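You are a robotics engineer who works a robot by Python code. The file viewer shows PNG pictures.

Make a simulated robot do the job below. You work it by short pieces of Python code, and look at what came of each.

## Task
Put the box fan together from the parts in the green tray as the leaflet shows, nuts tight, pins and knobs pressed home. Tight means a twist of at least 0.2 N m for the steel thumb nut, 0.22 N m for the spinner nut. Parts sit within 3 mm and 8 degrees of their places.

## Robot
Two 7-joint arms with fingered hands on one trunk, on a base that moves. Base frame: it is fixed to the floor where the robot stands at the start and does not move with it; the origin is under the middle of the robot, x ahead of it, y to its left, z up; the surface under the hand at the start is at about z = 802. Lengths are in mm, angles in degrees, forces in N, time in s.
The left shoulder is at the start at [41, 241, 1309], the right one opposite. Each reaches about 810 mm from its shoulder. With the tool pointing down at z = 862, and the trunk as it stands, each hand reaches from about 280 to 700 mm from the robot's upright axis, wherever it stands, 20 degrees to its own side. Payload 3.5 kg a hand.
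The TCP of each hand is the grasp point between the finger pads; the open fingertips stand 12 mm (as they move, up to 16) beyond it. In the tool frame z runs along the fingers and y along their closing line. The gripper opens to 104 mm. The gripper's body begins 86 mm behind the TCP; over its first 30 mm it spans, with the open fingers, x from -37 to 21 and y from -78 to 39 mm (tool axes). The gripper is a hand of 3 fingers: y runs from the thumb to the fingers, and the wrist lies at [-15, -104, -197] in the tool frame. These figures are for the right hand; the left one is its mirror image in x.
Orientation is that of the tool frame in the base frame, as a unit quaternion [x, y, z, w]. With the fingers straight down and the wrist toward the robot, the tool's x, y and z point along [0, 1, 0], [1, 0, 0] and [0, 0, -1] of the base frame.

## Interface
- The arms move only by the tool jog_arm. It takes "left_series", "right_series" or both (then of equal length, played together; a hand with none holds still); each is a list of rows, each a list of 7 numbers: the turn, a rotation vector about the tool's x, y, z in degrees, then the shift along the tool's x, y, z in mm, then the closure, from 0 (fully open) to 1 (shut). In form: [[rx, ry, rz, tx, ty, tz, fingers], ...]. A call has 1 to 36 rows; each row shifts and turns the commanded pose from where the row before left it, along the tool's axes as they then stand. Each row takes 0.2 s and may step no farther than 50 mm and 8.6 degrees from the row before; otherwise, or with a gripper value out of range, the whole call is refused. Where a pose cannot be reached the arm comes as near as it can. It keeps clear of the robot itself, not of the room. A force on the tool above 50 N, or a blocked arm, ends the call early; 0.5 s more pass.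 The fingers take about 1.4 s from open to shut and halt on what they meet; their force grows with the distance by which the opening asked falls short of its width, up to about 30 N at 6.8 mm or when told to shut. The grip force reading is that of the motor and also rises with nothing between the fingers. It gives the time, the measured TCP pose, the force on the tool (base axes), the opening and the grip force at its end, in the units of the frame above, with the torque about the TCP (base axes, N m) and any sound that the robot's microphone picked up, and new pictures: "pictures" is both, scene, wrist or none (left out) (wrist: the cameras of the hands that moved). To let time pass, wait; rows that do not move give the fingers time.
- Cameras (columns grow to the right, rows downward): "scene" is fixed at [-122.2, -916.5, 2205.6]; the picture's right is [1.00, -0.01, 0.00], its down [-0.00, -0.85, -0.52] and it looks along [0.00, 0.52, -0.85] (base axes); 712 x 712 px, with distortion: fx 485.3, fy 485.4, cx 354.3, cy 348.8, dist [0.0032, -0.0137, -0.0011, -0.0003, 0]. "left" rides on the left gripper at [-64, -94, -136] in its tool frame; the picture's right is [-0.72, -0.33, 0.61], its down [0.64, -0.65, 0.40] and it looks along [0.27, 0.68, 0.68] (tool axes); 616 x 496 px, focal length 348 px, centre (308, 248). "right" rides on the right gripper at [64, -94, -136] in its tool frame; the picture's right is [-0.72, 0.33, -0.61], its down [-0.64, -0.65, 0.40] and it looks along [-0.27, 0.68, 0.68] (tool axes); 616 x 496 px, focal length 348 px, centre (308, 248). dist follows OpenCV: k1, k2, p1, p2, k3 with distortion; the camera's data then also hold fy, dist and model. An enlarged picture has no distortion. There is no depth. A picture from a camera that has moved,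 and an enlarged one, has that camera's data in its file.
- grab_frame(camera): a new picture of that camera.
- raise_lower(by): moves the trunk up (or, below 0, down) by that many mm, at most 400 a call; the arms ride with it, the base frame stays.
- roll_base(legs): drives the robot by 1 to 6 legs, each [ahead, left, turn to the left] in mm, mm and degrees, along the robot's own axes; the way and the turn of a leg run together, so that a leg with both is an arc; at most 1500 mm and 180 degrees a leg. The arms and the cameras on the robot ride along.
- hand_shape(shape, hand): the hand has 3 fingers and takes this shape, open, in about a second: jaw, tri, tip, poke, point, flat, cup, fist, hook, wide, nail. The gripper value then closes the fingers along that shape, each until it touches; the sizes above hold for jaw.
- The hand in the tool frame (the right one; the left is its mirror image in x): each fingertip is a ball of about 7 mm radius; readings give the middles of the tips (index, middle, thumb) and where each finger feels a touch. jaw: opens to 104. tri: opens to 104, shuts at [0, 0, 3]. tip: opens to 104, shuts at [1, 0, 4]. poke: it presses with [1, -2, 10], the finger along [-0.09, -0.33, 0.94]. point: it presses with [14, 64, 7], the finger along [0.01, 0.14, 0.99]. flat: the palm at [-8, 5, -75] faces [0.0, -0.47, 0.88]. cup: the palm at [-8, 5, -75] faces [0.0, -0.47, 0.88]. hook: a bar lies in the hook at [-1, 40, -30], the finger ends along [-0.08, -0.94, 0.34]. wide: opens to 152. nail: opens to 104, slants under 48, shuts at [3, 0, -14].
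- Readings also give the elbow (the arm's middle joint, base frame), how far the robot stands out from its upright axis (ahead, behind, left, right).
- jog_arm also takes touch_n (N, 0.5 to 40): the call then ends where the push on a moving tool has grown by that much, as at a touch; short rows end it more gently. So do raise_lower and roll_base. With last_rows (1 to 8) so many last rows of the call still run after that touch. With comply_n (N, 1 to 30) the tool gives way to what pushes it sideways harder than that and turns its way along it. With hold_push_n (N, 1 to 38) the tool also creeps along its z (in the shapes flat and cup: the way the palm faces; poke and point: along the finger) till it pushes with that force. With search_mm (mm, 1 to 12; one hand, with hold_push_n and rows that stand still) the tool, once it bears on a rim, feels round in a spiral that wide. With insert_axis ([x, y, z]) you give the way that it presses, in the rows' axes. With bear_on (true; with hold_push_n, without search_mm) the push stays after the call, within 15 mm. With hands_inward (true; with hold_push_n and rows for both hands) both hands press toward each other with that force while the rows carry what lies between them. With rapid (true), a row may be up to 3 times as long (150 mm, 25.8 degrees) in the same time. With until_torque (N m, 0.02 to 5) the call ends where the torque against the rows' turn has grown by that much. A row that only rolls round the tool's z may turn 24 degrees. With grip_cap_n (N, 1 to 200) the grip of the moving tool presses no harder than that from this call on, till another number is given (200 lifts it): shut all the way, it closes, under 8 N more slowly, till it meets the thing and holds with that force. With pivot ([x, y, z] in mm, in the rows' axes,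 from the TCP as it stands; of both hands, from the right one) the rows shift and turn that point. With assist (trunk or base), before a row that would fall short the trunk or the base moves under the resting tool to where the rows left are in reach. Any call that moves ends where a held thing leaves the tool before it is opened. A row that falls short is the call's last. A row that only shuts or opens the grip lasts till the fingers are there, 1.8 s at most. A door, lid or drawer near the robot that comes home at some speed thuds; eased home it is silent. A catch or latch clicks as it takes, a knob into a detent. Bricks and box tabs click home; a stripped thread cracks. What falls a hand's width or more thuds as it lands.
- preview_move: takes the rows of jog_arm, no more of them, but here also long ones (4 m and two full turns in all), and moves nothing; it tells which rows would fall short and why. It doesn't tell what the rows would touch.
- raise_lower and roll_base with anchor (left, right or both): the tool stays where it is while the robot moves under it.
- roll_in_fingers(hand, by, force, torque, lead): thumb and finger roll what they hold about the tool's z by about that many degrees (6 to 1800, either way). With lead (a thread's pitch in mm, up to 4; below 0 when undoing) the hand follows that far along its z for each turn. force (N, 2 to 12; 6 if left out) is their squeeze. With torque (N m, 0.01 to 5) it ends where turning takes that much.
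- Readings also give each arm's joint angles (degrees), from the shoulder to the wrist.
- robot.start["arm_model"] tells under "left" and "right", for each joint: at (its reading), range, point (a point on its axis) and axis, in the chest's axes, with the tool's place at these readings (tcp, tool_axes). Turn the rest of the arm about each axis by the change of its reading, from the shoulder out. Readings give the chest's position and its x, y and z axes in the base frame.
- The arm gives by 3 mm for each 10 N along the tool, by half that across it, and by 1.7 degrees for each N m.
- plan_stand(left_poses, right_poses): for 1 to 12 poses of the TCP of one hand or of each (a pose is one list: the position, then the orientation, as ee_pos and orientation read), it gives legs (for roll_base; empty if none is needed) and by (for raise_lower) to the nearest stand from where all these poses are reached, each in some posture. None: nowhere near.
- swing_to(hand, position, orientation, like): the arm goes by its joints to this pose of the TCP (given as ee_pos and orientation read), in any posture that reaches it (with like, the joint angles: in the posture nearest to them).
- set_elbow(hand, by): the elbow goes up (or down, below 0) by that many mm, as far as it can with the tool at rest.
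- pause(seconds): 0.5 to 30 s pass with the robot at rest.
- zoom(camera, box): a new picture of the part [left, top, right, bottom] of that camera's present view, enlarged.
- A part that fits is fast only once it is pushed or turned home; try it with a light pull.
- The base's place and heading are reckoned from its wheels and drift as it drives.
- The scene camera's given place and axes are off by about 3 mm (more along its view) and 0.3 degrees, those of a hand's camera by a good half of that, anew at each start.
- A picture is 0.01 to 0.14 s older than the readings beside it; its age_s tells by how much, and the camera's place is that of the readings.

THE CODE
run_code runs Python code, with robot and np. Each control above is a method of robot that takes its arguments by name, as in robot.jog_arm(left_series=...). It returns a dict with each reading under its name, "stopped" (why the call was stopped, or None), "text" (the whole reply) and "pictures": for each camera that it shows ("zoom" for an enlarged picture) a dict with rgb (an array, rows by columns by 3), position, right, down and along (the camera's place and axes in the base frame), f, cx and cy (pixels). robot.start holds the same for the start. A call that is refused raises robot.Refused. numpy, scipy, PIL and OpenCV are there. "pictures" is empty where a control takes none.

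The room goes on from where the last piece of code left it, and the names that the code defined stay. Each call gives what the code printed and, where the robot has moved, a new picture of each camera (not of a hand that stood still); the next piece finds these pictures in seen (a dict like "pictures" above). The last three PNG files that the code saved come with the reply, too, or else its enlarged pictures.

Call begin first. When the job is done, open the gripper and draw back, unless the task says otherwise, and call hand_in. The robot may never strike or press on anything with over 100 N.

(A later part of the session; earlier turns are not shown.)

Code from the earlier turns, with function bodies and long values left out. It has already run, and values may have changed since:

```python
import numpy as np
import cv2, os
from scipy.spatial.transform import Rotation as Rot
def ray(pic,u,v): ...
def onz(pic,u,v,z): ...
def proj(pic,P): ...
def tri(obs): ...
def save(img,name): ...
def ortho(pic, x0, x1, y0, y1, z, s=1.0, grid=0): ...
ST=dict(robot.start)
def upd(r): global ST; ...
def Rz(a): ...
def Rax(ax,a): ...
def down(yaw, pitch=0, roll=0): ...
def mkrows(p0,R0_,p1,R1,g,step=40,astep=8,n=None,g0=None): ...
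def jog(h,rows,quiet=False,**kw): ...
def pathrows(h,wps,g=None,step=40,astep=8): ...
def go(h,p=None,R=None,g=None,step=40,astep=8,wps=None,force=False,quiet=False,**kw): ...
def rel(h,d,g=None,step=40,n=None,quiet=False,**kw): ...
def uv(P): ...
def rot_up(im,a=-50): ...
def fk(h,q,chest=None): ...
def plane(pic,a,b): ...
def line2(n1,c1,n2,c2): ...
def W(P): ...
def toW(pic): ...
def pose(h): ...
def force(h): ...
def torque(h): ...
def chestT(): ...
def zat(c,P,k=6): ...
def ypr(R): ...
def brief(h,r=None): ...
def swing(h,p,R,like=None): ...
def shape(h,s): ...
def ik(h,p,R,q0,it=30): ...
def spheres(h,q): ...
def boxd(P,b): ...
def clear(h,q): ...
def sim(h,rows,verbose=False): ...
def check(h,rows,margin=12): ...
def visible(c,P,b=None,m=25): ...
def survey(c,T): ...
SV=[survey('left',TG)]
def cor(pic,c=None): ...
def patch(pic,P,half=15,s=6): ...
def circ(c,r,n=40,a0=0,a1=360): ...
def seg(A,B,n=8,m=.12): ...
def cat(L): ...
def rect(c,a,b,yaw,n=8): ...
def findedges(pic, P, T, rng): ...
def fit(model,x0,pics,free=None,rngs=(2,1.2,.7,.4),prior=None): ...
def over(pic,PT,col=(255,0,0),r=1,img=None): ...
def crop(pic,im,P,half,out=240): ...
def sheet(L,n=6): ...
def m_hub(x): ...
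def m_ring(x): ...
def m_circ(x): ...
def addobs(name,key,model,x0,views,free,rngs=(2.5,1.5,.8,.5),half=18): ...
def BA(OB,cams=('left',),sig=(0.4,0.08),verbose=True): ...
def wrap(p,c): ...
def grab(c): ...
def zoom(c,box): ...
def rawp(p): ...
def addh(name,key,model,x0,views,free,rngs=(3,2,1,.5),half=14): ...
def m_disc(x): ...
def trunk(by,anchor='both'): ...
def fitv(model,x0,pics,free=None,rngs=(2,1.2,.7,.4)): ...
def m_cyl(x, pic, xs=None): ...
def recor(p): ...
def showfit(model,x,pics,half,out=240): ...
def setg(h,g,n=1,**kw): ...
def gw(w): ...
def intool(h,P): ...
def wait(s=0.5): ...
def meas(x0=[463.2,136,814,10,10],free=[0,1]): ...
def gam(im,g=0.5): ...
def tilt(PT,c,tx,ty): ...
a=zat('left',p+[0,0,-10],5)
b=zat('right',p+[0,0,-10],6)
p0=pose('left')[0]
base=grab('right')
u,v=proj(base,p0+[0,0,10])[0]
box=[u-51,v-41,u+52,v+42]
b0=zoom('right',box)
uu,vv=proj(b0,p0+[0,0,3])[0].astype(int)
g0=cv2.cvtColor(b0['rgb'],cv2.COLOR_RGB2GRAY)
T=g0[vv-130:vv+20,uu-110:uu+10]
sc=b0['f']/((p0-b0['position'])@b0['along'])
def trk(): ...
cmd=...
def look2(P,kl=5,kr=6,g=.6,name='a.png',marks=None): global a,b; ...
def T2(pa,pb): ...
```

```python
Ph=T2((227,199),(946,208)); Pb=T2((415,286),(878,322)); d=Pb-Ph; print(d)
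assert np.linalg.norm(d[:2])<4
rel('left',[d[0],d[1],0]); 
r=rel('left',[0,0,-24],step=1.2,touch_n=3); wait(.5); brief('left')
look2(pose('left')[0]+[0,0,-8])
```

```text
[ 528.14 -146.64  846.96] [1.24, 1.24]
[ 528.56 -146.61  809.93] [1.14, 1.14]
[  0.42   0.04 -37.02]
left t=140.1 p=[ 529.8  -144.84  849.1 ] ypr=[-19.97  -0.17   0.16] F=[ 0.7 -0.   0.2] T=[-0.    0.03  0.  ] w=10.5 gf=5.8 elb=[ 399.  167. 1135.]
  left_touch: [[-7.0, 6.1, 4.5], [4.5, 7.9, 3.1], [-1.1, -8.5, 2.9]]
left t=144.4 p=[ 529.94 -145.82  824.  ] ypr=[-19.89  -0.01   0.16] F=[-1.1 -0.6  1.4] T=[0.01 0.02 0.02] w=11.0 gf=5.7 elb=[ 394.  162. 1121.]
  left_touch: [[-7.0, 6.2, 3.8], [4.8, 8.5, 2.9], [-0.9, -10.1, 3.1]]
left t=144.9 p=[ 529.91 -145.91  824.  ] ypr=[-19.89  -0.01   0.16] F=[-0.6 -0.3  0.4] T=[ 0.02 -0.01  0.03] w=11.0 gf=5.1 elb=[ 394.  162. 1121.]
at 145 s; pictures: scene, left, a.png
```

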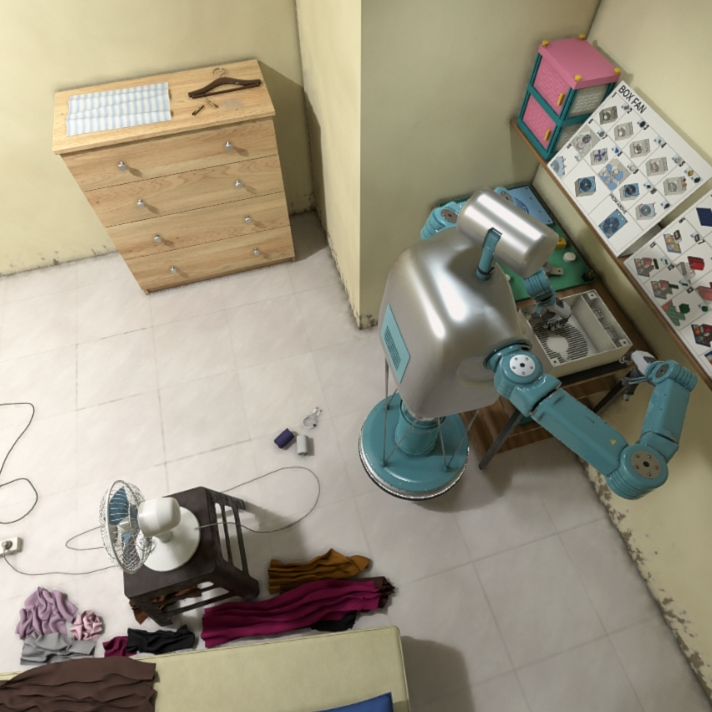

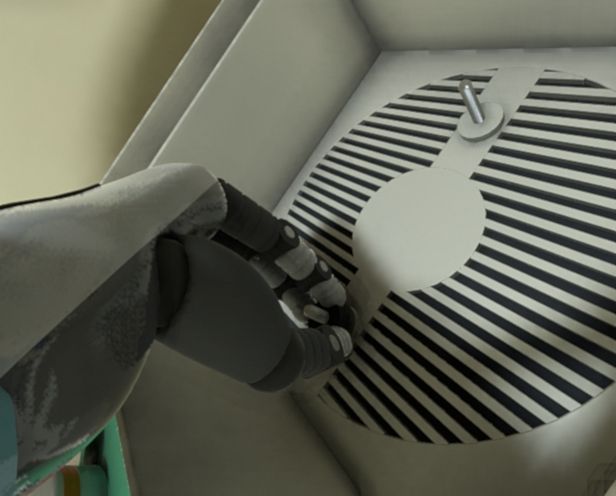

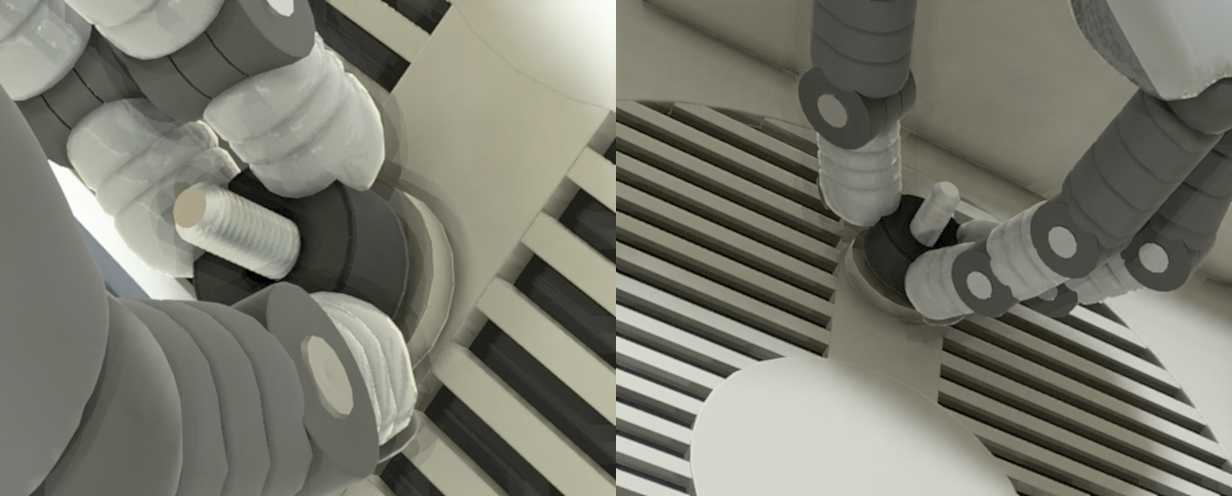

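```python
r=rel('left',[0,0,-6],step=1,touch_n=3)
rel('left',[0,0,.8],quiet=True)
setg('left',0.66,2)
rel('left',[0,0,40],step=10); wait(.5)
look2([529,-145,820],name='a.png')
go('left',wps=[([529,-145,935],down(-20)),([540,0,935],down(0)),([590,200,925],down(20))])
```

```text
left t=146.4 p=[ 530.84 -145.56  823.6 ] ypr=[-19.89  -0.01   0.16] F=[-1.   0.1  0.9] T=[ 0.   -0.03  0.03] w=11.6 gf=6.8 elb=[ 395.  165. 1120.]
  STOPPED: stopped in row 5 (left hand): the force on the tool changed by as much as was asked; the commanded pose now lies on the row's line, as far along as the tool got
  left_touch: [[-6.5, 6.1, 3.6], [6.3, 7.3, 2.7], [-0.8, -8.6, 1.3]]
  stopped in row 5 (left hand): the force on the tool changed by as much as was asked; the commanded pose now lies on the row's line, as far along as the tool got
w 35.4 gf 0.1 tips [[-8.4, 24.4, 4.0], [7.6, 23.9, 3.5], [-0.7, -25.5, 3.2]] {'left_mean force': [0.11, -0.21, 0.2], 'right_mean force': [0.1, 0.22, -0.03]}
left t=149.6 p=[ 529.5 -145.9  862.8] ypr=[-19.89  -0.01   0.16] F=[-0.1 -1.  -0.2] T=[ 0.01 -0.   -0.03] w=35.5 gf=0.1 elb=[ 397.  170. 1137.]
left t=153.0 p=[590.94 199.34 925.3 ] ypr=[19.59 -0.15 -0.21] F=[ 0.4  0.5 -0.1] T=[ 0.03  0.03 -0.02] w=35.5 gf=0.1 elb=[ 258.  314. 1199.]
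at 153 s; pictures: scene, left, a.png
```

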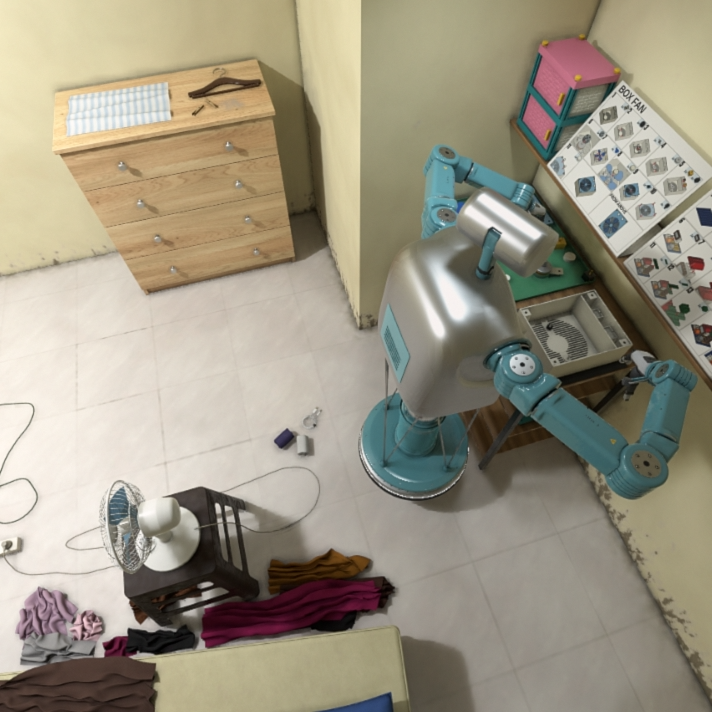

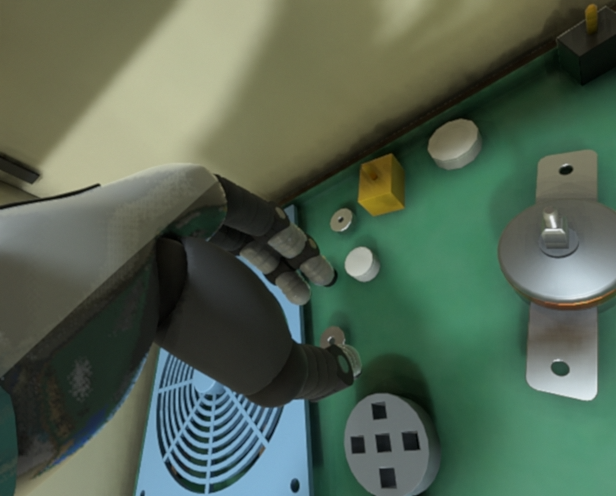

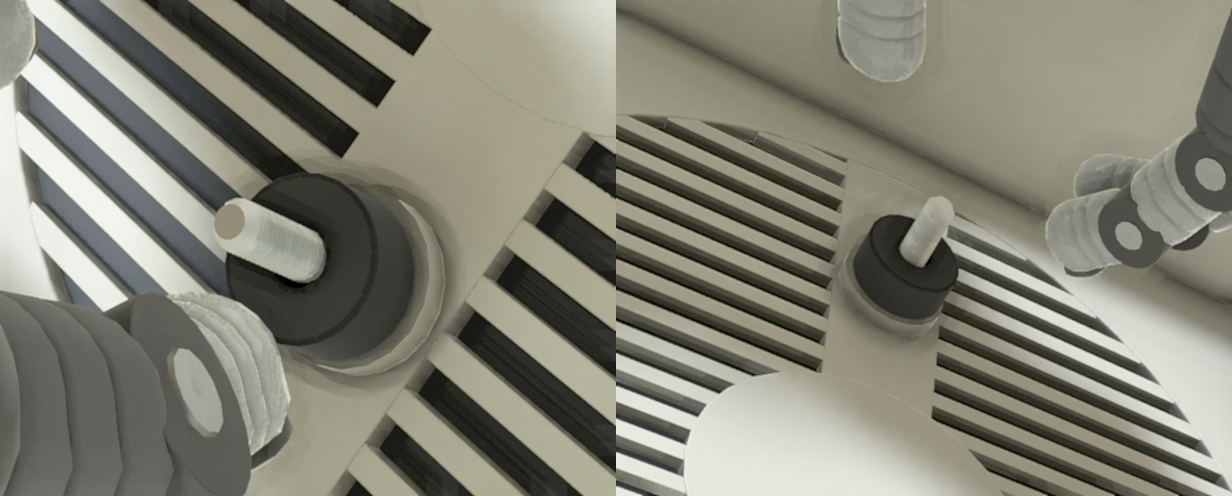

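```python
go('left',wps=[([610,240,875],down(10)),([686,268,850],down(5))]); wait(.5)
pic=zat('left',[686,268,812],4); x,r=fitv(m_cyl,[686,268,814,10,10],[pic],[0,1],rngs=(4,3,2,1,.5)); print(x,r,intool('left',x[:3]))
save(over(pic,m_cyl(x,pic)),'a.png')
```

```text
near (27, 'wrist', 'shelf', 4)
left t=154.4 p=[684.22 269.23 850.6 ] ypr=[5.03 0.15 0.38] F=[ 0.6 -0.9  0.4] T=[ 0.01 -0.02  0.04] w=35.5 gf=0.0 elb=[ 324.  266. 1166.]
[685.48 268.32 814.    10.    10.  ] 0.08614023294500506 [-1.47  1.15 36.8 ]
at 155 s; pictures: scene, left, a.png
```

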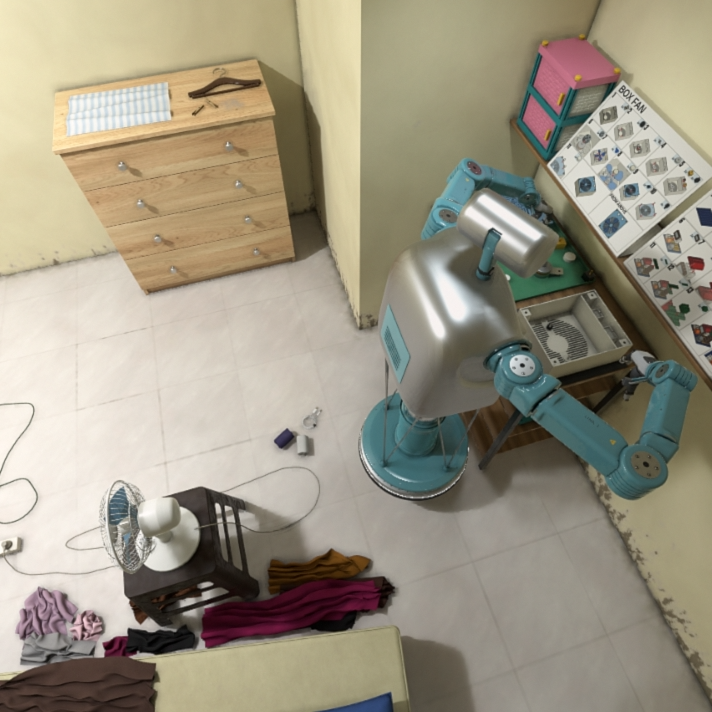

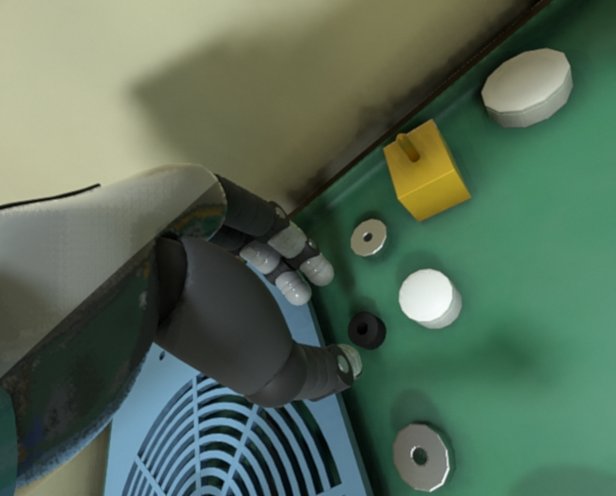

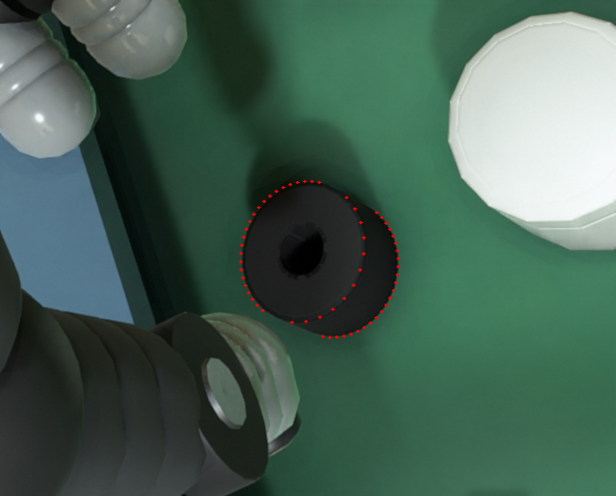

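```python
def descend_floor(h,zf=816,back=0.8,tn=2.5):
    z=pose(h)[0][2]
    if z>zf+6: rel(h,[0,0,zf+6-z],step=10,quiet=True)
    r=rel(h,[0,0,-10],step=1.0,touch_n=tn,quiet=True); wait(.5)
    if back: rel(h,[0,0,back],quiet=True)
    brief(h)
d=x[:3]-pose('left')[0]; rel('left',[d[0],d[1],0],quiet=True)
descend_floor('left')
setg('left',1.0,1,grip_cap_n=8); wait(.5)
rel('left',[0,0,30],step=8)
go('left',wps=[([610,240,880],down(5)),([560,180,935],down(0)),([540,-50,935],down(-15)),([529,-272,935],down(-25))])
go('left',[529,-272,862],down(-25)); wait(.5); brief('left')
look2(pose('left')[0]+[0,0,-20],kl=4)
```

```text
left t=158.9 p=[687.42 268.42 815.9 ] ypr=[5.19 0.25 0.45] F=[-0.5 -0.1  1.8] T=[-0.05  0.04  0.  ] w=32.9 gf=0.1 elb=[ 332.  253. 1147.]
  STOPPED: stopped in row 9 (left hand): the force on the tool changed by as much as was asked; the commanded pose now lies on the row's line, as far along as the tool got
  left_touch: [None, None, [-4.5, -29.1, 11.8]]
  stopped in row 9 (left hand): the force on the tool changed by as much as was asked; the commanded pose now lies on the row's line, as far along as the tool got
left t=160.1 p=[687.42 268.42 815.7 ] ypr=[5.19 0.31 0.35] F=[-0.6 -0.2  2. ] T=[0.02 0.05 0.05] w=35.1 gf=0.1 elb=[ 332.  253. 1147.]
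w 8.1 gf 7.9 tips [[-8.9, 12.4, 5.6], [7.7, 10.8, 3.4], [0.2, -17.5, 3.7]] {'left_mean force': [-0.29, -0.21, 1.98], 'left_touch': [[-6.3, 7.5, 5.2], [4.2, 7.0, 3.6], [-0.4, -13.4, 5.8]], 'right_mean force': [0.2, -0.07, -0.2]}
left t=163.1 p=[685.81 269.71 846.2 ] ypr=[5.19 0.34 0.51] F=[0.4 0.4 0.4] T=[ 0.02  0.02 -0.02] w=8.9 gf=5.4 elb=[ 326.  266. 1159.]
  left_touch: [[-6.2, 7.9, 4.0], [4.9, 8.1, 3.9], [1.1, -9.3, 2.7]]
left t=167.1 p=[ 530.49 -271.23  940.2 ] ypr=[-25.08  -0.04  -0.57] F=[-0.2  0.9 -0.1] T=[0.02 0.01 0.02] w=9.0 gf=5.6 elb=[ 434.   66. 1169.]
  left_touch: [[-7.3, 8.4, 4.0], [5.0, 7.7, 3.7], [0.5, -9.6, 2.4]]
left t=167.9 p=[ 529.21 -274.61  861.3 ] ypr=[-25.17  -0.15  -0.17] F=[ 0.3  0.  -0.4] T=[ 0.01 -0.    0.03] w=9.4 gf=5.1 elb=[ 428.   58. 1124.]
  left_touch: [[-7.5, 6.3, 3.7], [4.9, 7.1, 3.6], [1.1, -8.8, 3.4]]
left t=168.4 p=[ 529.33 -274.54  861.  ] ypr=[-25.08  -0.15  -0.17] F=[ 0.8 -0.6  0.3] T=[-0.01  0.01  0.01] w=6.8 gf=5.9 elb=[ 428.   58. 1124.]
at 168 s; pictures: scene, left, a.png
```

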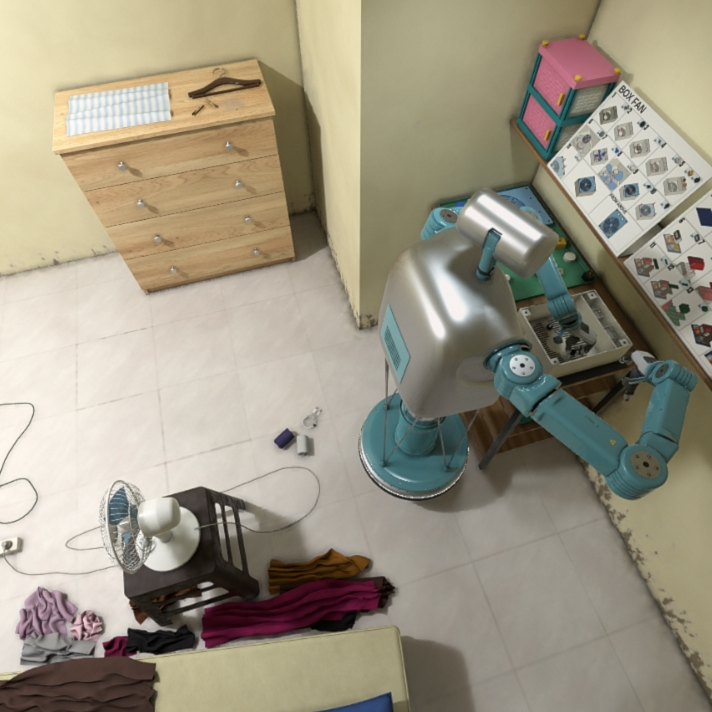

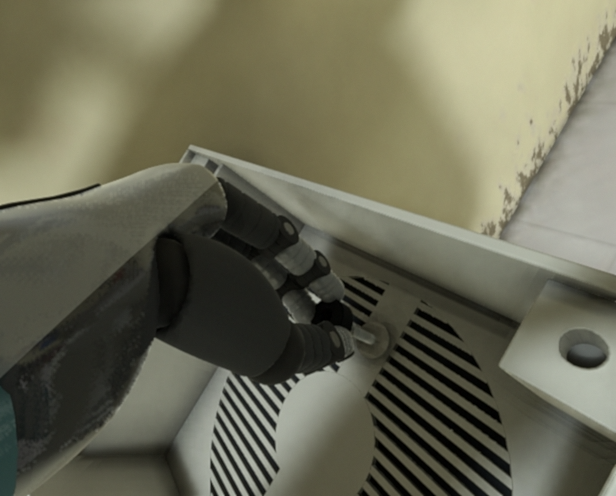

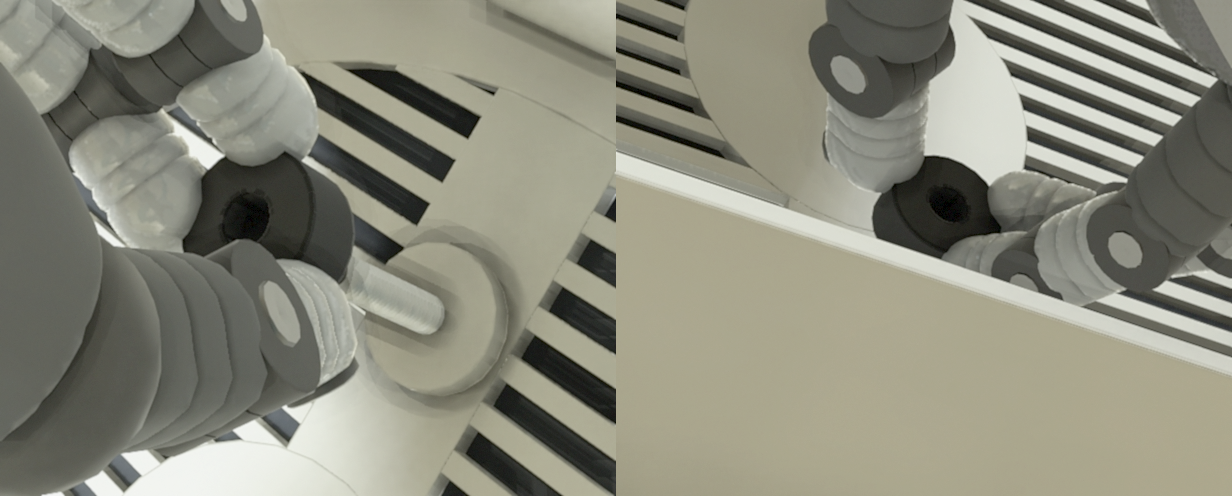

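```python
setg('right',0.9,1)
go('right',[520,-385,1020],down(60,-3)); wait(.5)
look2(pose('left')[0]+[0,0,-20],kl=4)
```

```text
w 12.3 gf 0.1 tips [[6.4, 8.5, 2.8], [-11.4, 10.6, 3.3], [-0.4, -8.2, 0.7]] {'left_mean force': [-0.01, -0.01, -0.06], 'left_touch': [[-6.0, 8.2, 4.8], [5.2, 5.8, 3.6], [0.8, -8.9, 2.6]], 'right_mean force': [0.11, 0.06, -0.02]}
right t=171.4 p=[ 520.28 -384.82 1020.2 ] ypr=[59.75 -2.79  0.11] F=[-0.3 -0.3 -0.5] T=[-0.01 -0.06  0.01] w=10.0 gf=0.1 elb=[ 311. -693. 1236.]
  left_touch: [[-6.6, 7.6, 5.5], [5.2, 7.3, 4.6], [1.0, -9.6, 2.4]]
at 172 s; pictures: scene, right, a.png
```

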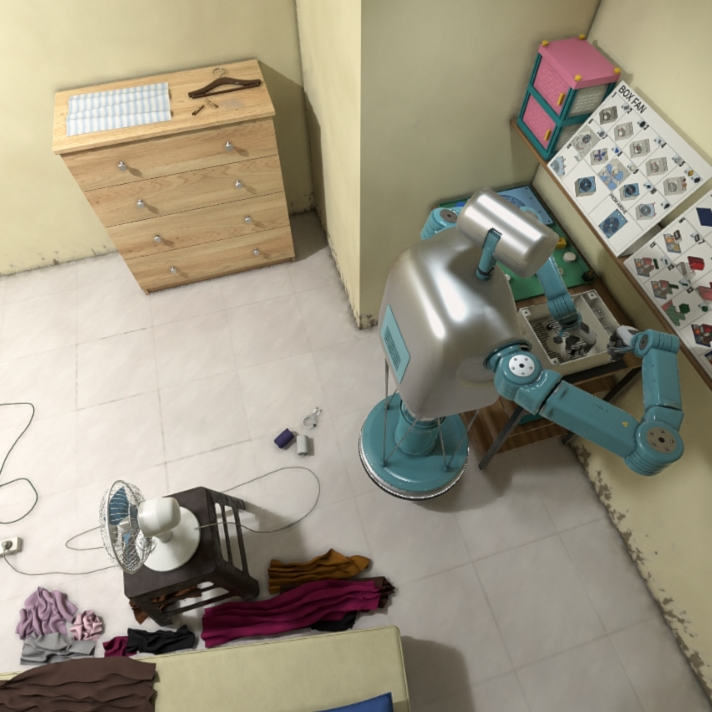

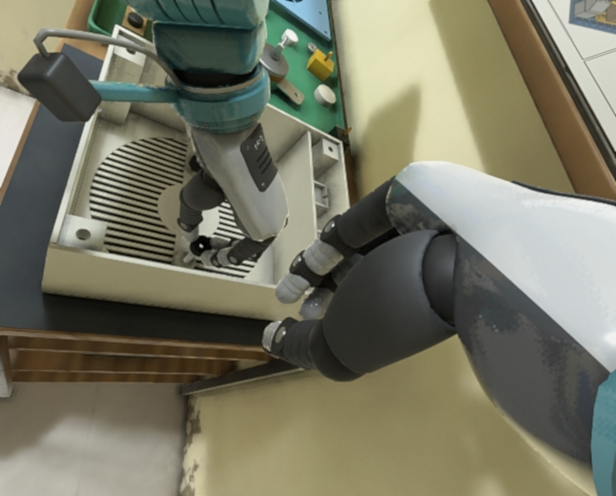

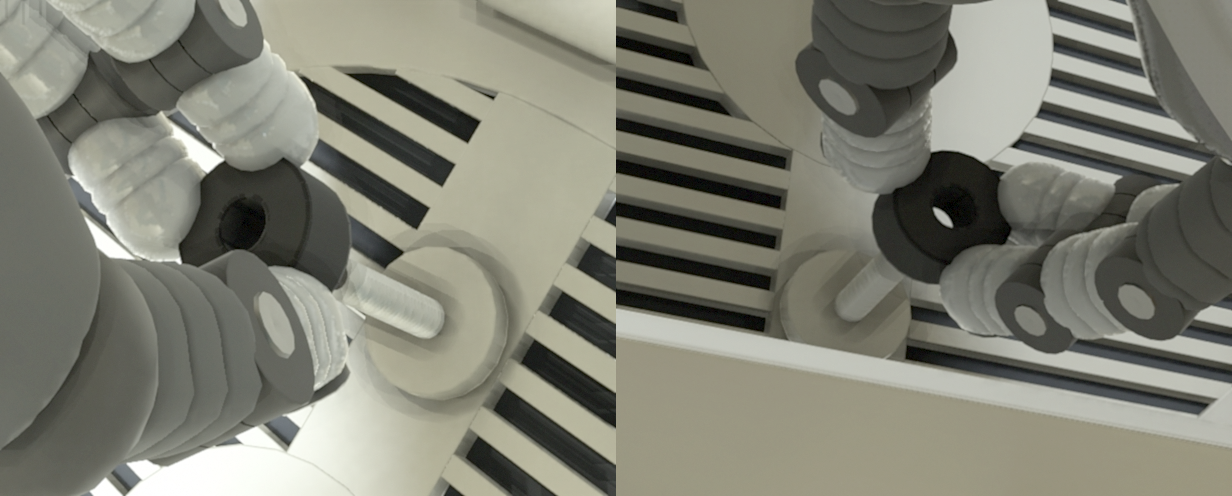

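```python
Ph=T2((243,223),(955,205)); Pb=T2((429,321),(850,307)); d=Pb-Ph; print(d,intool('left',Ph))
assert np.linalg.norm(d[:2])<4
rel('left',[d[0],d[1],-11],step=4); wait(.5)
look2(pose('left')[0]+[0,0,-15])
```

```text
[ 527.97 -274.2   857.71] [0.37, 0.37]
[ 528.44 -272.88  807.3 ] [0.19, 0.19]
[  0.47   1.32 -50.42] [-0.16 -1.38  3.49]
left t=172.7 p=[ 529.84 -273.85  849.8 ] ypr=[-25.17  -0.07  -0.09] F=[-0.1 -0.2  0. ] T=[-0.01  0.01 -0.02] w=8.1 gf=5.3 elb=[ 425.   54. 1124.]
  left_touch: [[-6.0, 8.2, 5.1], [5.0, 6.9, 3.3], [1.0, -8.4, 2.9]]
at 173 s; pictures: scene, left, a.png
```

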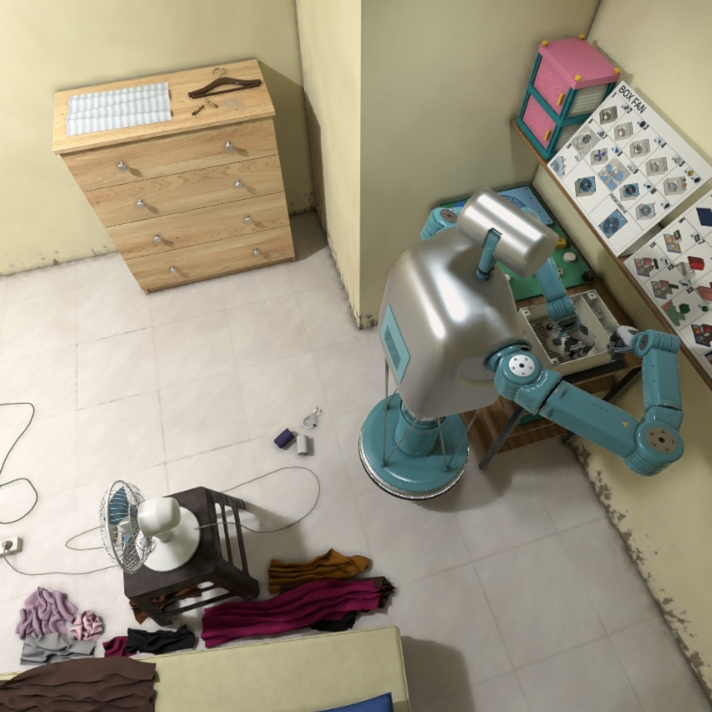

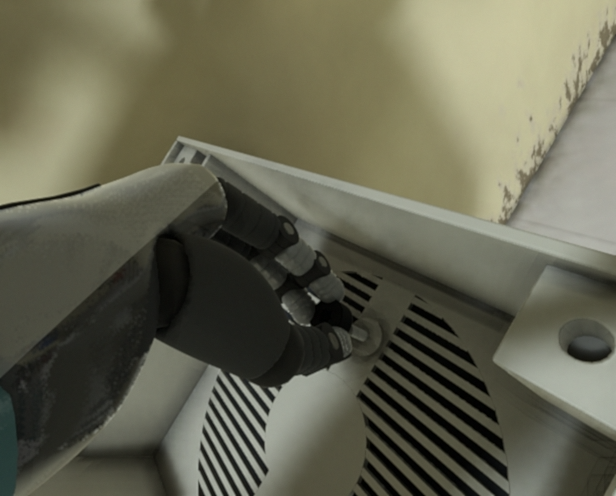

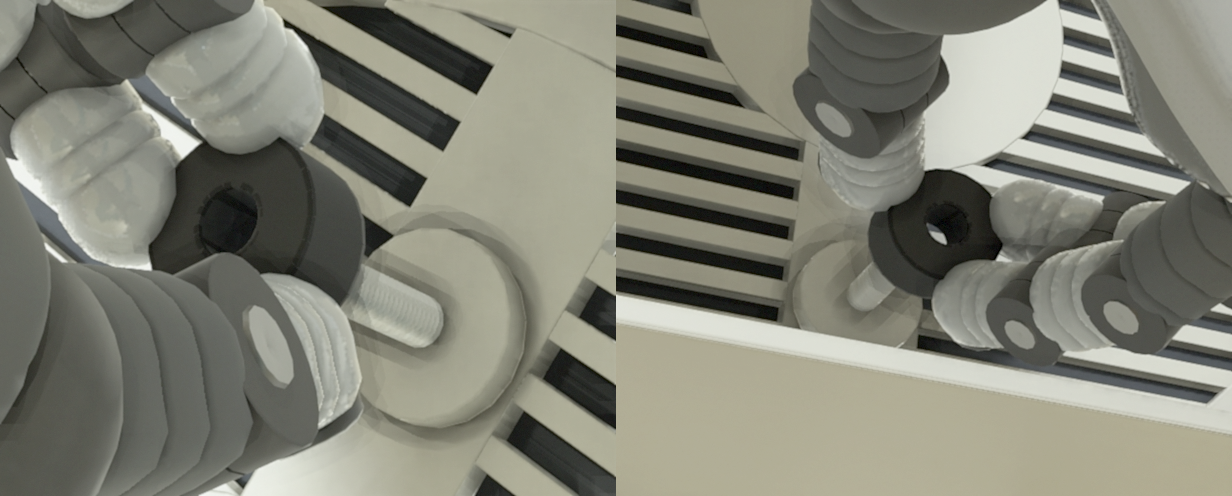

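```python
Ph=T2((229,221),(946,223)); Pb=T2((422,324),(862,295)); d=Pb-Ph; print(d,intool('left',Ph))
assert np.linalg.norm(d[:2])<3
rel('left',[d[0],d[1],0],quiet=True)
r=rel('left',[0,0,-28],step=1.2,touch_n=3); wait(.5); brief('left')
look2(pose('left')[0]+[0,0,-8])
```

```text
[ 529.3  -273.91  848.25] [0.95, 0.95]
[ 528.58 -272.68  809.88] [1.03, 1.03]
[ -0.72   1.22 -38.37] [-0.09 -0.59  1.75]
left t=175.2 p=[ 531.14 -270.79  849.3 ] ypr=[-25.08  -0.15  -0.17] F=[-0.6 -0.2  0.9] T=[-0.01  0.    0.  ] w=8.1 gf=7.2 elb=[ 427.   58. 1120.]
  STOPPED: stopped in row 5 (left hand): the force on the tool changed by as much as was asked; the commanded pose now lies on the row's line, as far along as the tool got
  left_touch: [[-6.1, 7.6, 4.1], [5.6, 7.1, 4.3], [1.5, -9.4, 2.8]]
  stopped in row 5 (left hand): the force on the tool changed by as much as was asked; the commanded pose now lies on the row's line, as far along as the tool got
left t=175.7 p=[ 531.14 -270.79  849.4 ] ypr=[-25.08  -0.15  -0.17] F=[-0.6 -0.   0.9] T=[-0.05 -0.02 -0.03] w=7.8 gf=5.9 elb=[ 427.   57. 1120.]
at 176 s; pictures: scene, a.png
```

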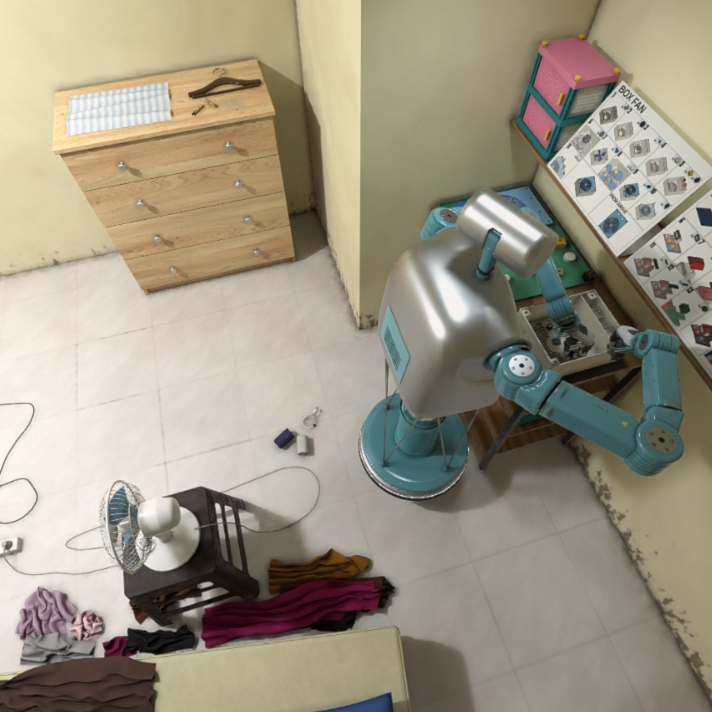

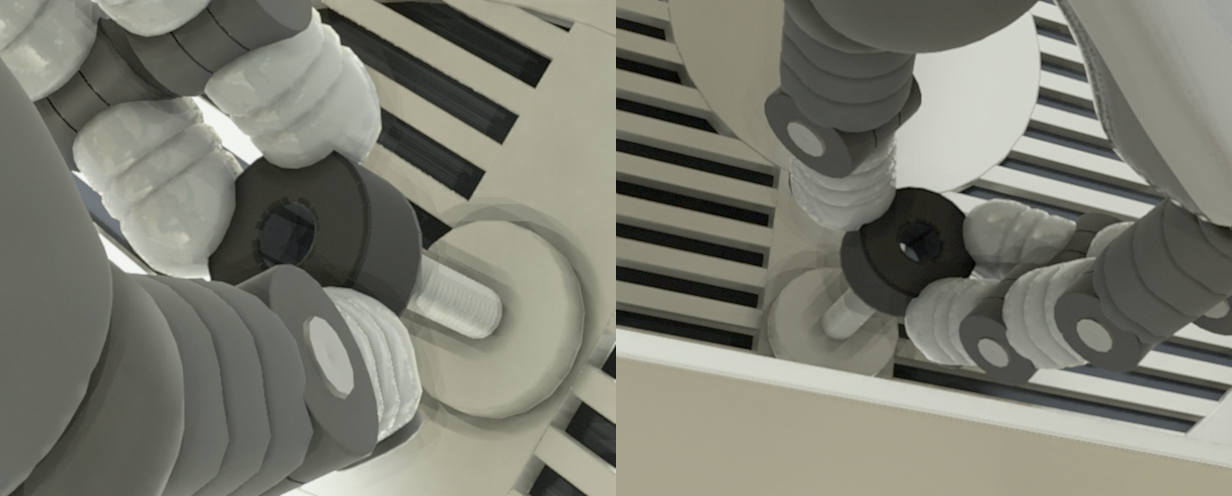

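```python
def register(pics,pxs,P=None):
    if P is None: P,_=tri([(p,*q) for p,q in zip(pics,pxs)])
    out=[]
    for p,q in zip(pics,pxs):
        o,d=ray(p,*q); e=(P-o)-d*((P-o)@d); n=dict(p); n['position']=p['position']+e; out.append(n)
    return out,np.array(P)
def m_tcyl(x,pic,xs=None): # cx,cy,ztop,r,h,tx,ty,rhole
    xs=x if xs is None else xs
    d=pic['position']-xs[:3]; an=np.degrees(np.arctan2(d[1],d[0]))
    L=[circ(x[:3],x[3],48),circ([x[0],x[1],x[2]-x[4]],x[3],30,an-80,an+80)]
    if x[7]>0: L.append(circ(x[:3],x[7],20))
    return tilt(cat(L),x[:3],x[5],x[6])
def masked(model,x,pics,test):
    M={}
    for p in pics:
        P,T=model(x,p); M[id(p)]=test(p,P,T,x)
    def m(xx,p,xs=None):
        P,T=model(xx,p,x); k=M[id(p)]; return P[k],T[k]
    return m
def colat(p,P):
    uvp=proj(p,P); H,Wd=p['rgb'].shape[:2]
    return cv2.GaussianBlur(p['rgb'],(0,0),1.2)[np.clip(uvp[:,1].astype(int),0,H-1),np.clip(uvp[:,0].astype(int),0,Wd-1)].astype(float)
def darktest(p,P,T,x):
    c=np.array(x[:3]); Q=P.copy(); Q[:,:2]=c[:2]+(P[:,:2]-c[:2])*0.85; Q[:,2]=np.where(P[:,2]<c[2]-x[4]/2,P[:,2]+1.2,P[:,2])
    return colat(p,Q).mean(1)<45
(A,B),Pb=register([a,b],[(480,316),(838-616,324)])
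Ph,e=tri([(A,286,234),(B,921-616,241)]); print(Pb,Ph,e)
x=np.r_[Ph,10,10,0,0,3.7]
for it in range(2):
    m=masked(m_tcyl,x,[A,B],darktest); x,r=fitv(m,x,[A,B],[0,1,2,5,6],rngs=(1.2,.8,.5))
print(x,r); bot=x[:3]+Rot.from_rotvec(np.radians([x[5],x[6],0])).apply([0,0,-10]); print('bottom',bot,bot-Pb)
save(np.hstack([crop(p,over(p,m(x,p),img=gam(p['rgb']),r=.6),x[:3],18,600) for p in (A,B)]),'a.png')
```

```text
[ 528.46 -272.99  809.98] [ 529.28 -271.81  846.84] [0.12, 0.12]
[ 529.69 -271.53  845.87   10.     10.      1.02   -0.44    3.7 ] 0.108365558058134
bottom [ 529.77 -271.35  835.88] [ 1.3   1.64 25.89]
at 176 s; pictures: a.png
```

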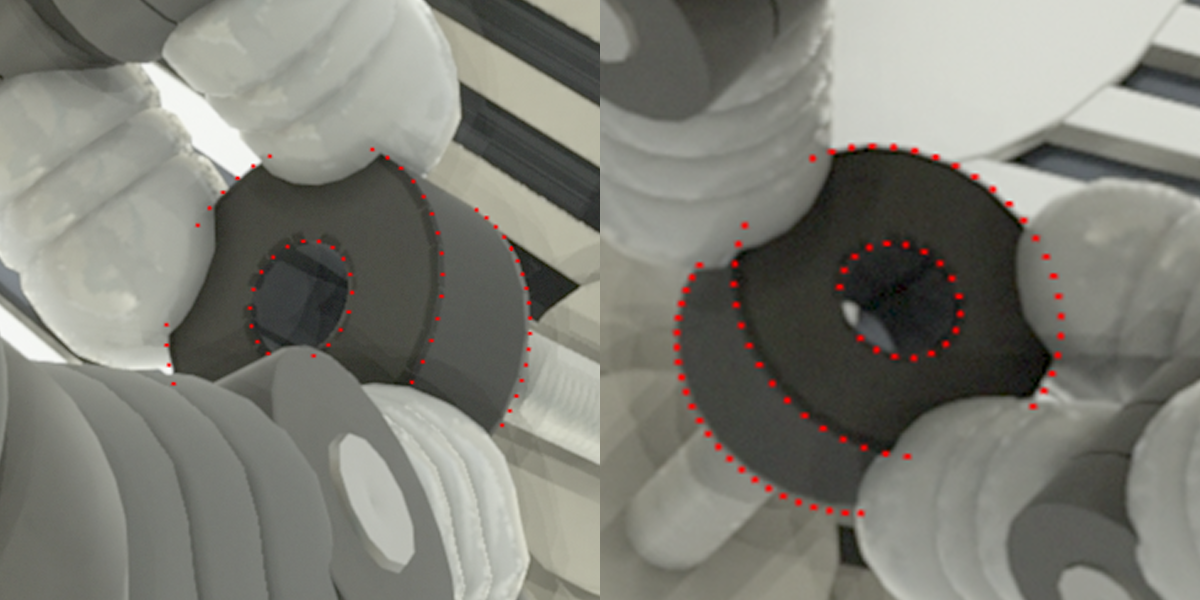

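```python
rel('left',[0,0,1.5],quiet=True); rel('left',[-1.3,-1.6,0],quiet=True); wait(.5); brief('left')
r=rel('left',[0,0,-28],step=1.2,touch_n=3); wait(.5); brief('left')
look2(pose('left')[0]+[0,0,-8])
```

```text
left t=177.1 p=[ 528.28 -272.78  849.8 ] ypr=[-25.08  -0.15  -0.17] F=[-0.5 -0.7 -0.1] T=[ 0.05 -0.    0.01] w=7.7 gf=5.6 elb=[ 428.   53. 1120.]
left t=182.7 p=[ 529.24 -272.33  822.5 ] ypr=[-25.01  -0.19   0.31] F=[ 0.7 -0.1  1.8] T=[ 0.01  0.04 -0.02] w=7.9 gf=6.7 elb=[ 420.   48. 1104.]
  STOPPED: stopped in row 24 (left hand): the force on the tool changed by as much as was asked; the commanded pose now lies on the row's line, as far along as the tool got
  left_touch: [[-6.4, 7.9, 4.0], [4.7, 7.7, 3.3], [1.3, -9.3, 4.8]]
  stopped in row 24 (left hand): the force on the tool changed by as much as was asked; the commanded pose now lies on the row's line, as far along as the tool got
left t=183.2 p=[ 529.28 -272.55  822.7 ] ypr=[-25.01  -0.1    0.24] F=[0.4 0.5 1.2] T=[-0.02 -0.02  0.  ] w=7.3 gf=5.5 elb=[ 420.   48. 1104.]
at 183 s; pictures: scene, left, a.png
```

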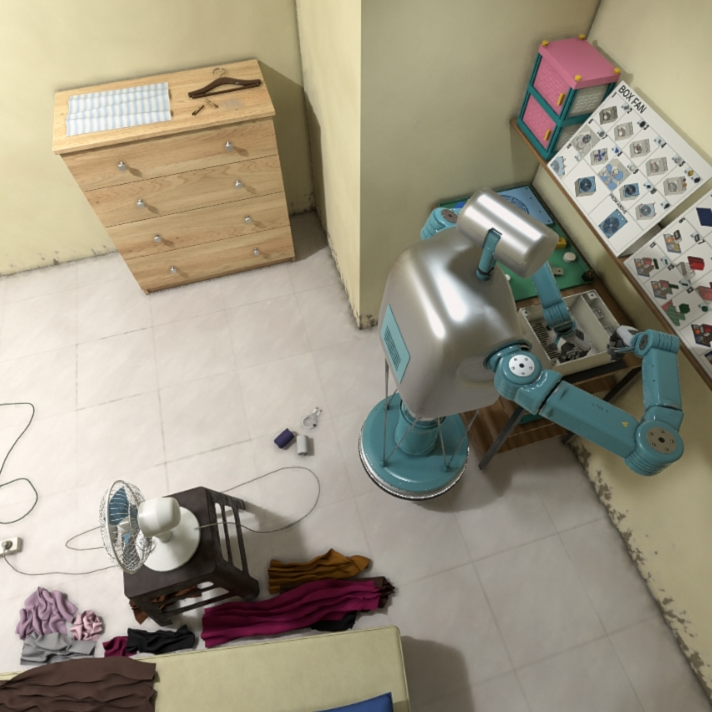

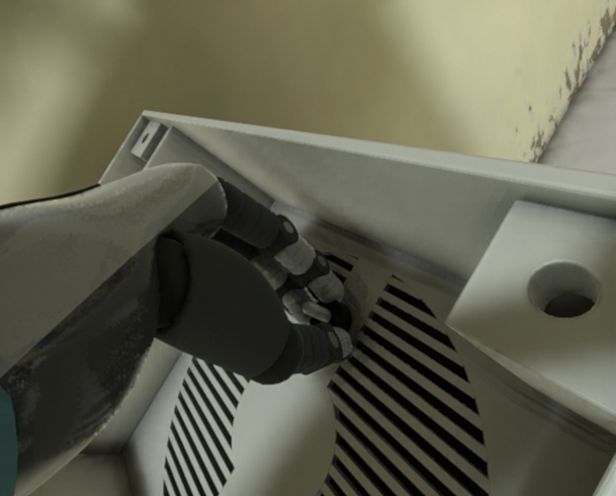

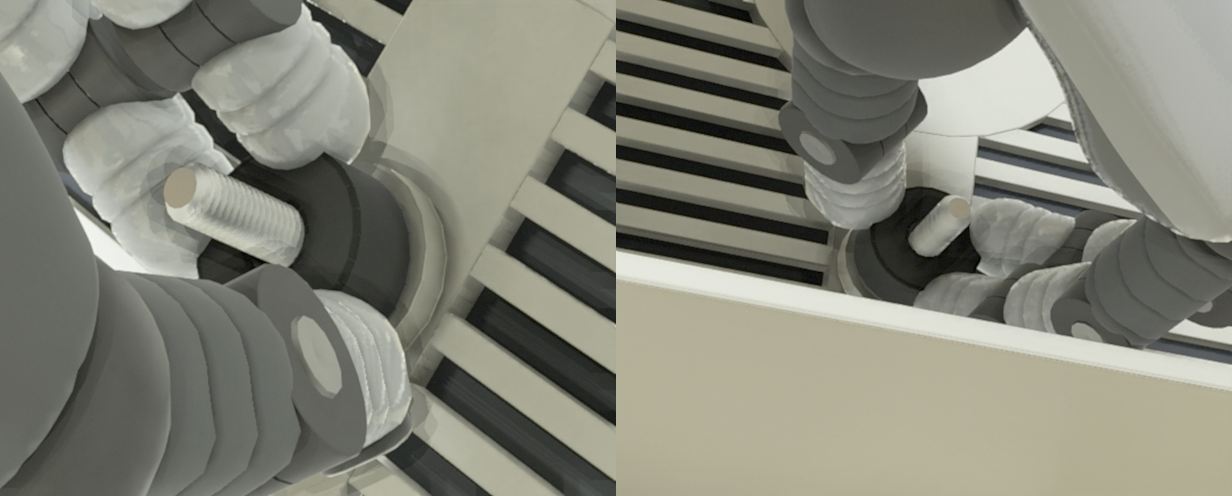

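```python
setg('left',0.66,2)
rel('left',[0,0,40],step=10); wait(.5)
look2([528,-273,820],name='b.png')
go('left',wps=[([529,-272,935],down(-25)),([530,-50,935],down(0)),([545,90,925],down(30))])
setg('left',0.0,1)
go('left',[590,110,900],down(60)); wait(.5)
MV=[zat('left',[625,92,835],2.2)]
save(MV[0]['rgb'],'a.png')
```

```text
w 34.5 gf 0.0 tips [[-8.9, 25.2, 4.2], [10.0, 25.7, 3.6], [-0.4, -26.0, 3.6]] {'left_mean force': [0.03, -0.24, 0.47], 'right_mean force': [0.17, -0.07, -0.08]}
left t=185.9 p=[ 528.88 -273.58  863.2 ] ypr=[-25.08  -0.1    0.24] F=[-0.1  0.4 -0.6] T=[ 0.   -0.02  0.02] w=34.9 gf=0.0 elb=[ 427.   55. 1123.]
left t=189.2 p=[541.36  91.01 922.  ] ypr=[30.31 -0.08 -0.4 ] F=[-0.3  0.6 -0.6] T=[ 0.01 -0.    0.02] w=34.9 gf=0.0 elb=[ 304.  287. 1183.]
w 96.8 gf 0.0 tips [[-8.9, 56.4, 3.2], [8.3, 58.2, 3.8], [-0.4, -59.8, -0.5]] {'left_mean force': [0.0, -0.07, 0.12], 'right_mean force': [-0.07, -0.13, 0.05]}
left t=195.7 p=[590.21 109.35 902.3 ] ypr=[59.86 -0.37  0.19] F=[-0.6 -0.8  0.1] T=[-0.01  0.01  0.04] w=96.8 gf=0.1 elb=[ 355.  239. 1164.]
at 196 s; pictures: scene, left, b.png, a.png
```

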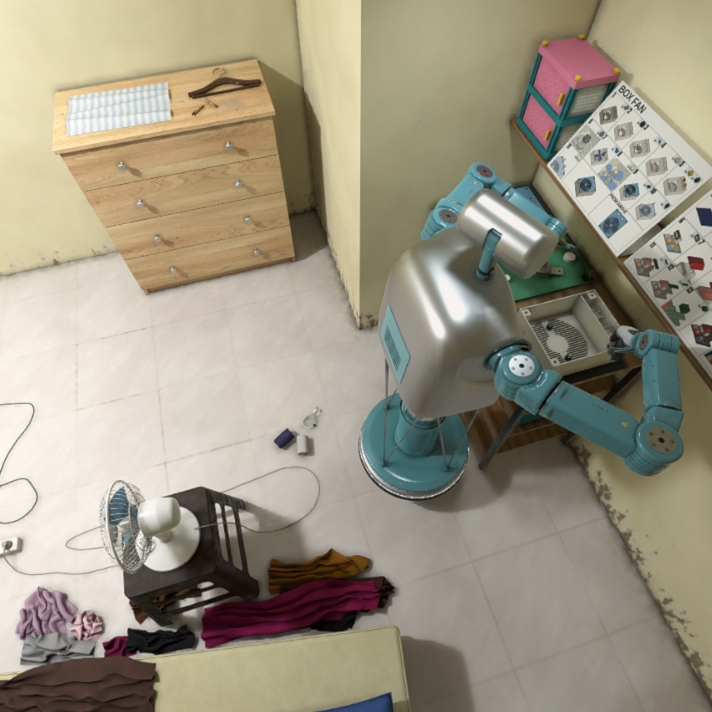

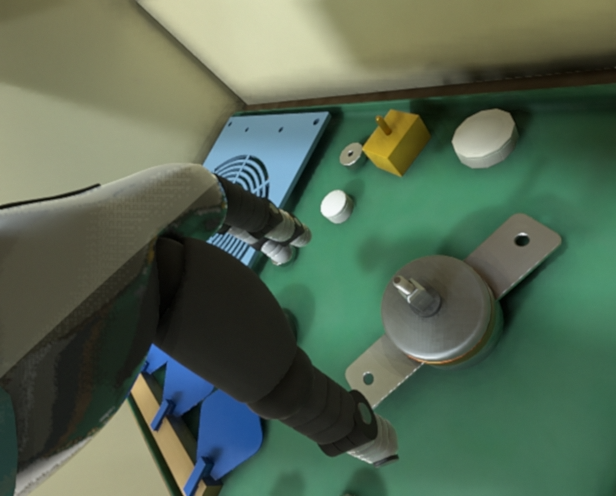

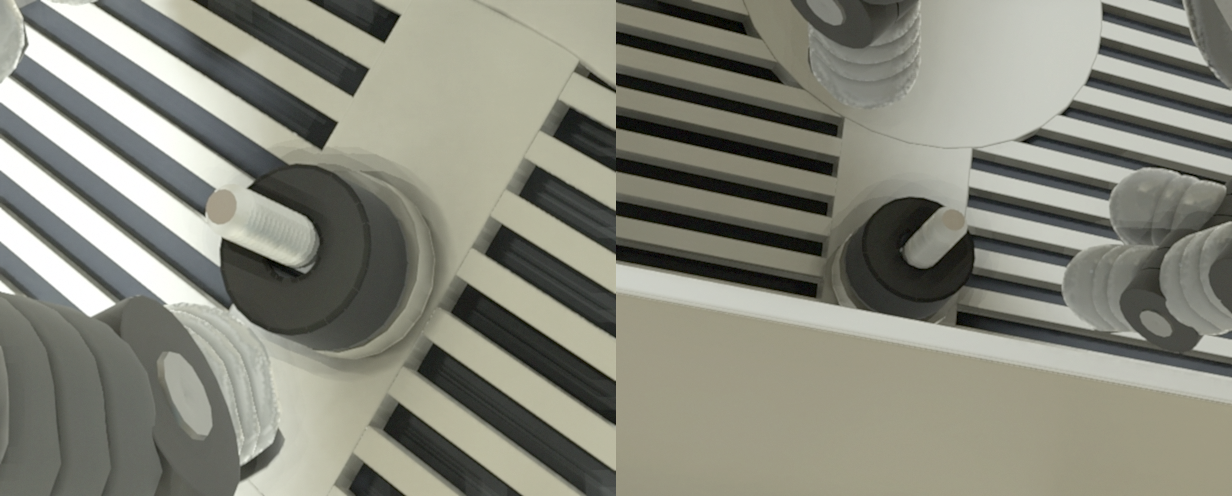

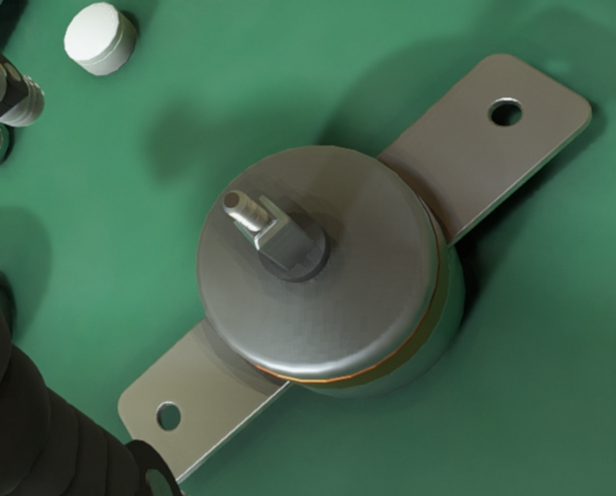

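```python
pic=MV[0]
h1=onz(pic,168,416,818.5);h2=onz(pic,505,112,818.5); C=(h1+h2)/2; print(h1,h2,C,np.linalg.norm(h1-h2),np.degrees(np.arctan2(*(h2-h1)[1::-1])))
def zaxis(pic,u,v,C):
    o,d=ray(pic,u,v); t=((np.array(C[:2])-o[:2])@d[:2])/(d[:2]@d[:2]); P=o+t*d; return P[2],np.linalg.norm(P[:2]-C[:2])
for n,px in dict(top=(232,201),sq=(255,221),collar=(292,246),body=(316,258)).items(): print(n,zaxis(pic,*px,C))
p2=recor(SV[0]['motor']); C2=(onz(p2,394,459,818.5)+onz(p2,273,134,818.5))/2
L=[cat([circ([*Cc[:2],z],rr,60) for z,rr in((804,31),(823,31),(830,31),(836,31),(839,28))]) for Cc in (C,C2)]
save(np.hstack([over(pic,L[0],r=.7),over(p2,L[1],r=.7)]),'a.png')
```

```text
[563.34 117.47 818.5 ] [682.    65.23 818.5 ] [622.67  91.35 818.5 ] 129.6537382609536 -23.760792914589086
top (np.float64(880.783325712968), np.float64(0.12940241613007095))
sq (np.float64(867.233256505514), np.float64(0.6187826539972473))
collar (np.float64(844.6826362904137), np.float64(0.0020320162948741986))
body (np.float64(829.6408582995814), np.float64(1.391919782779288))
at 196 s; pictures: a.png
```

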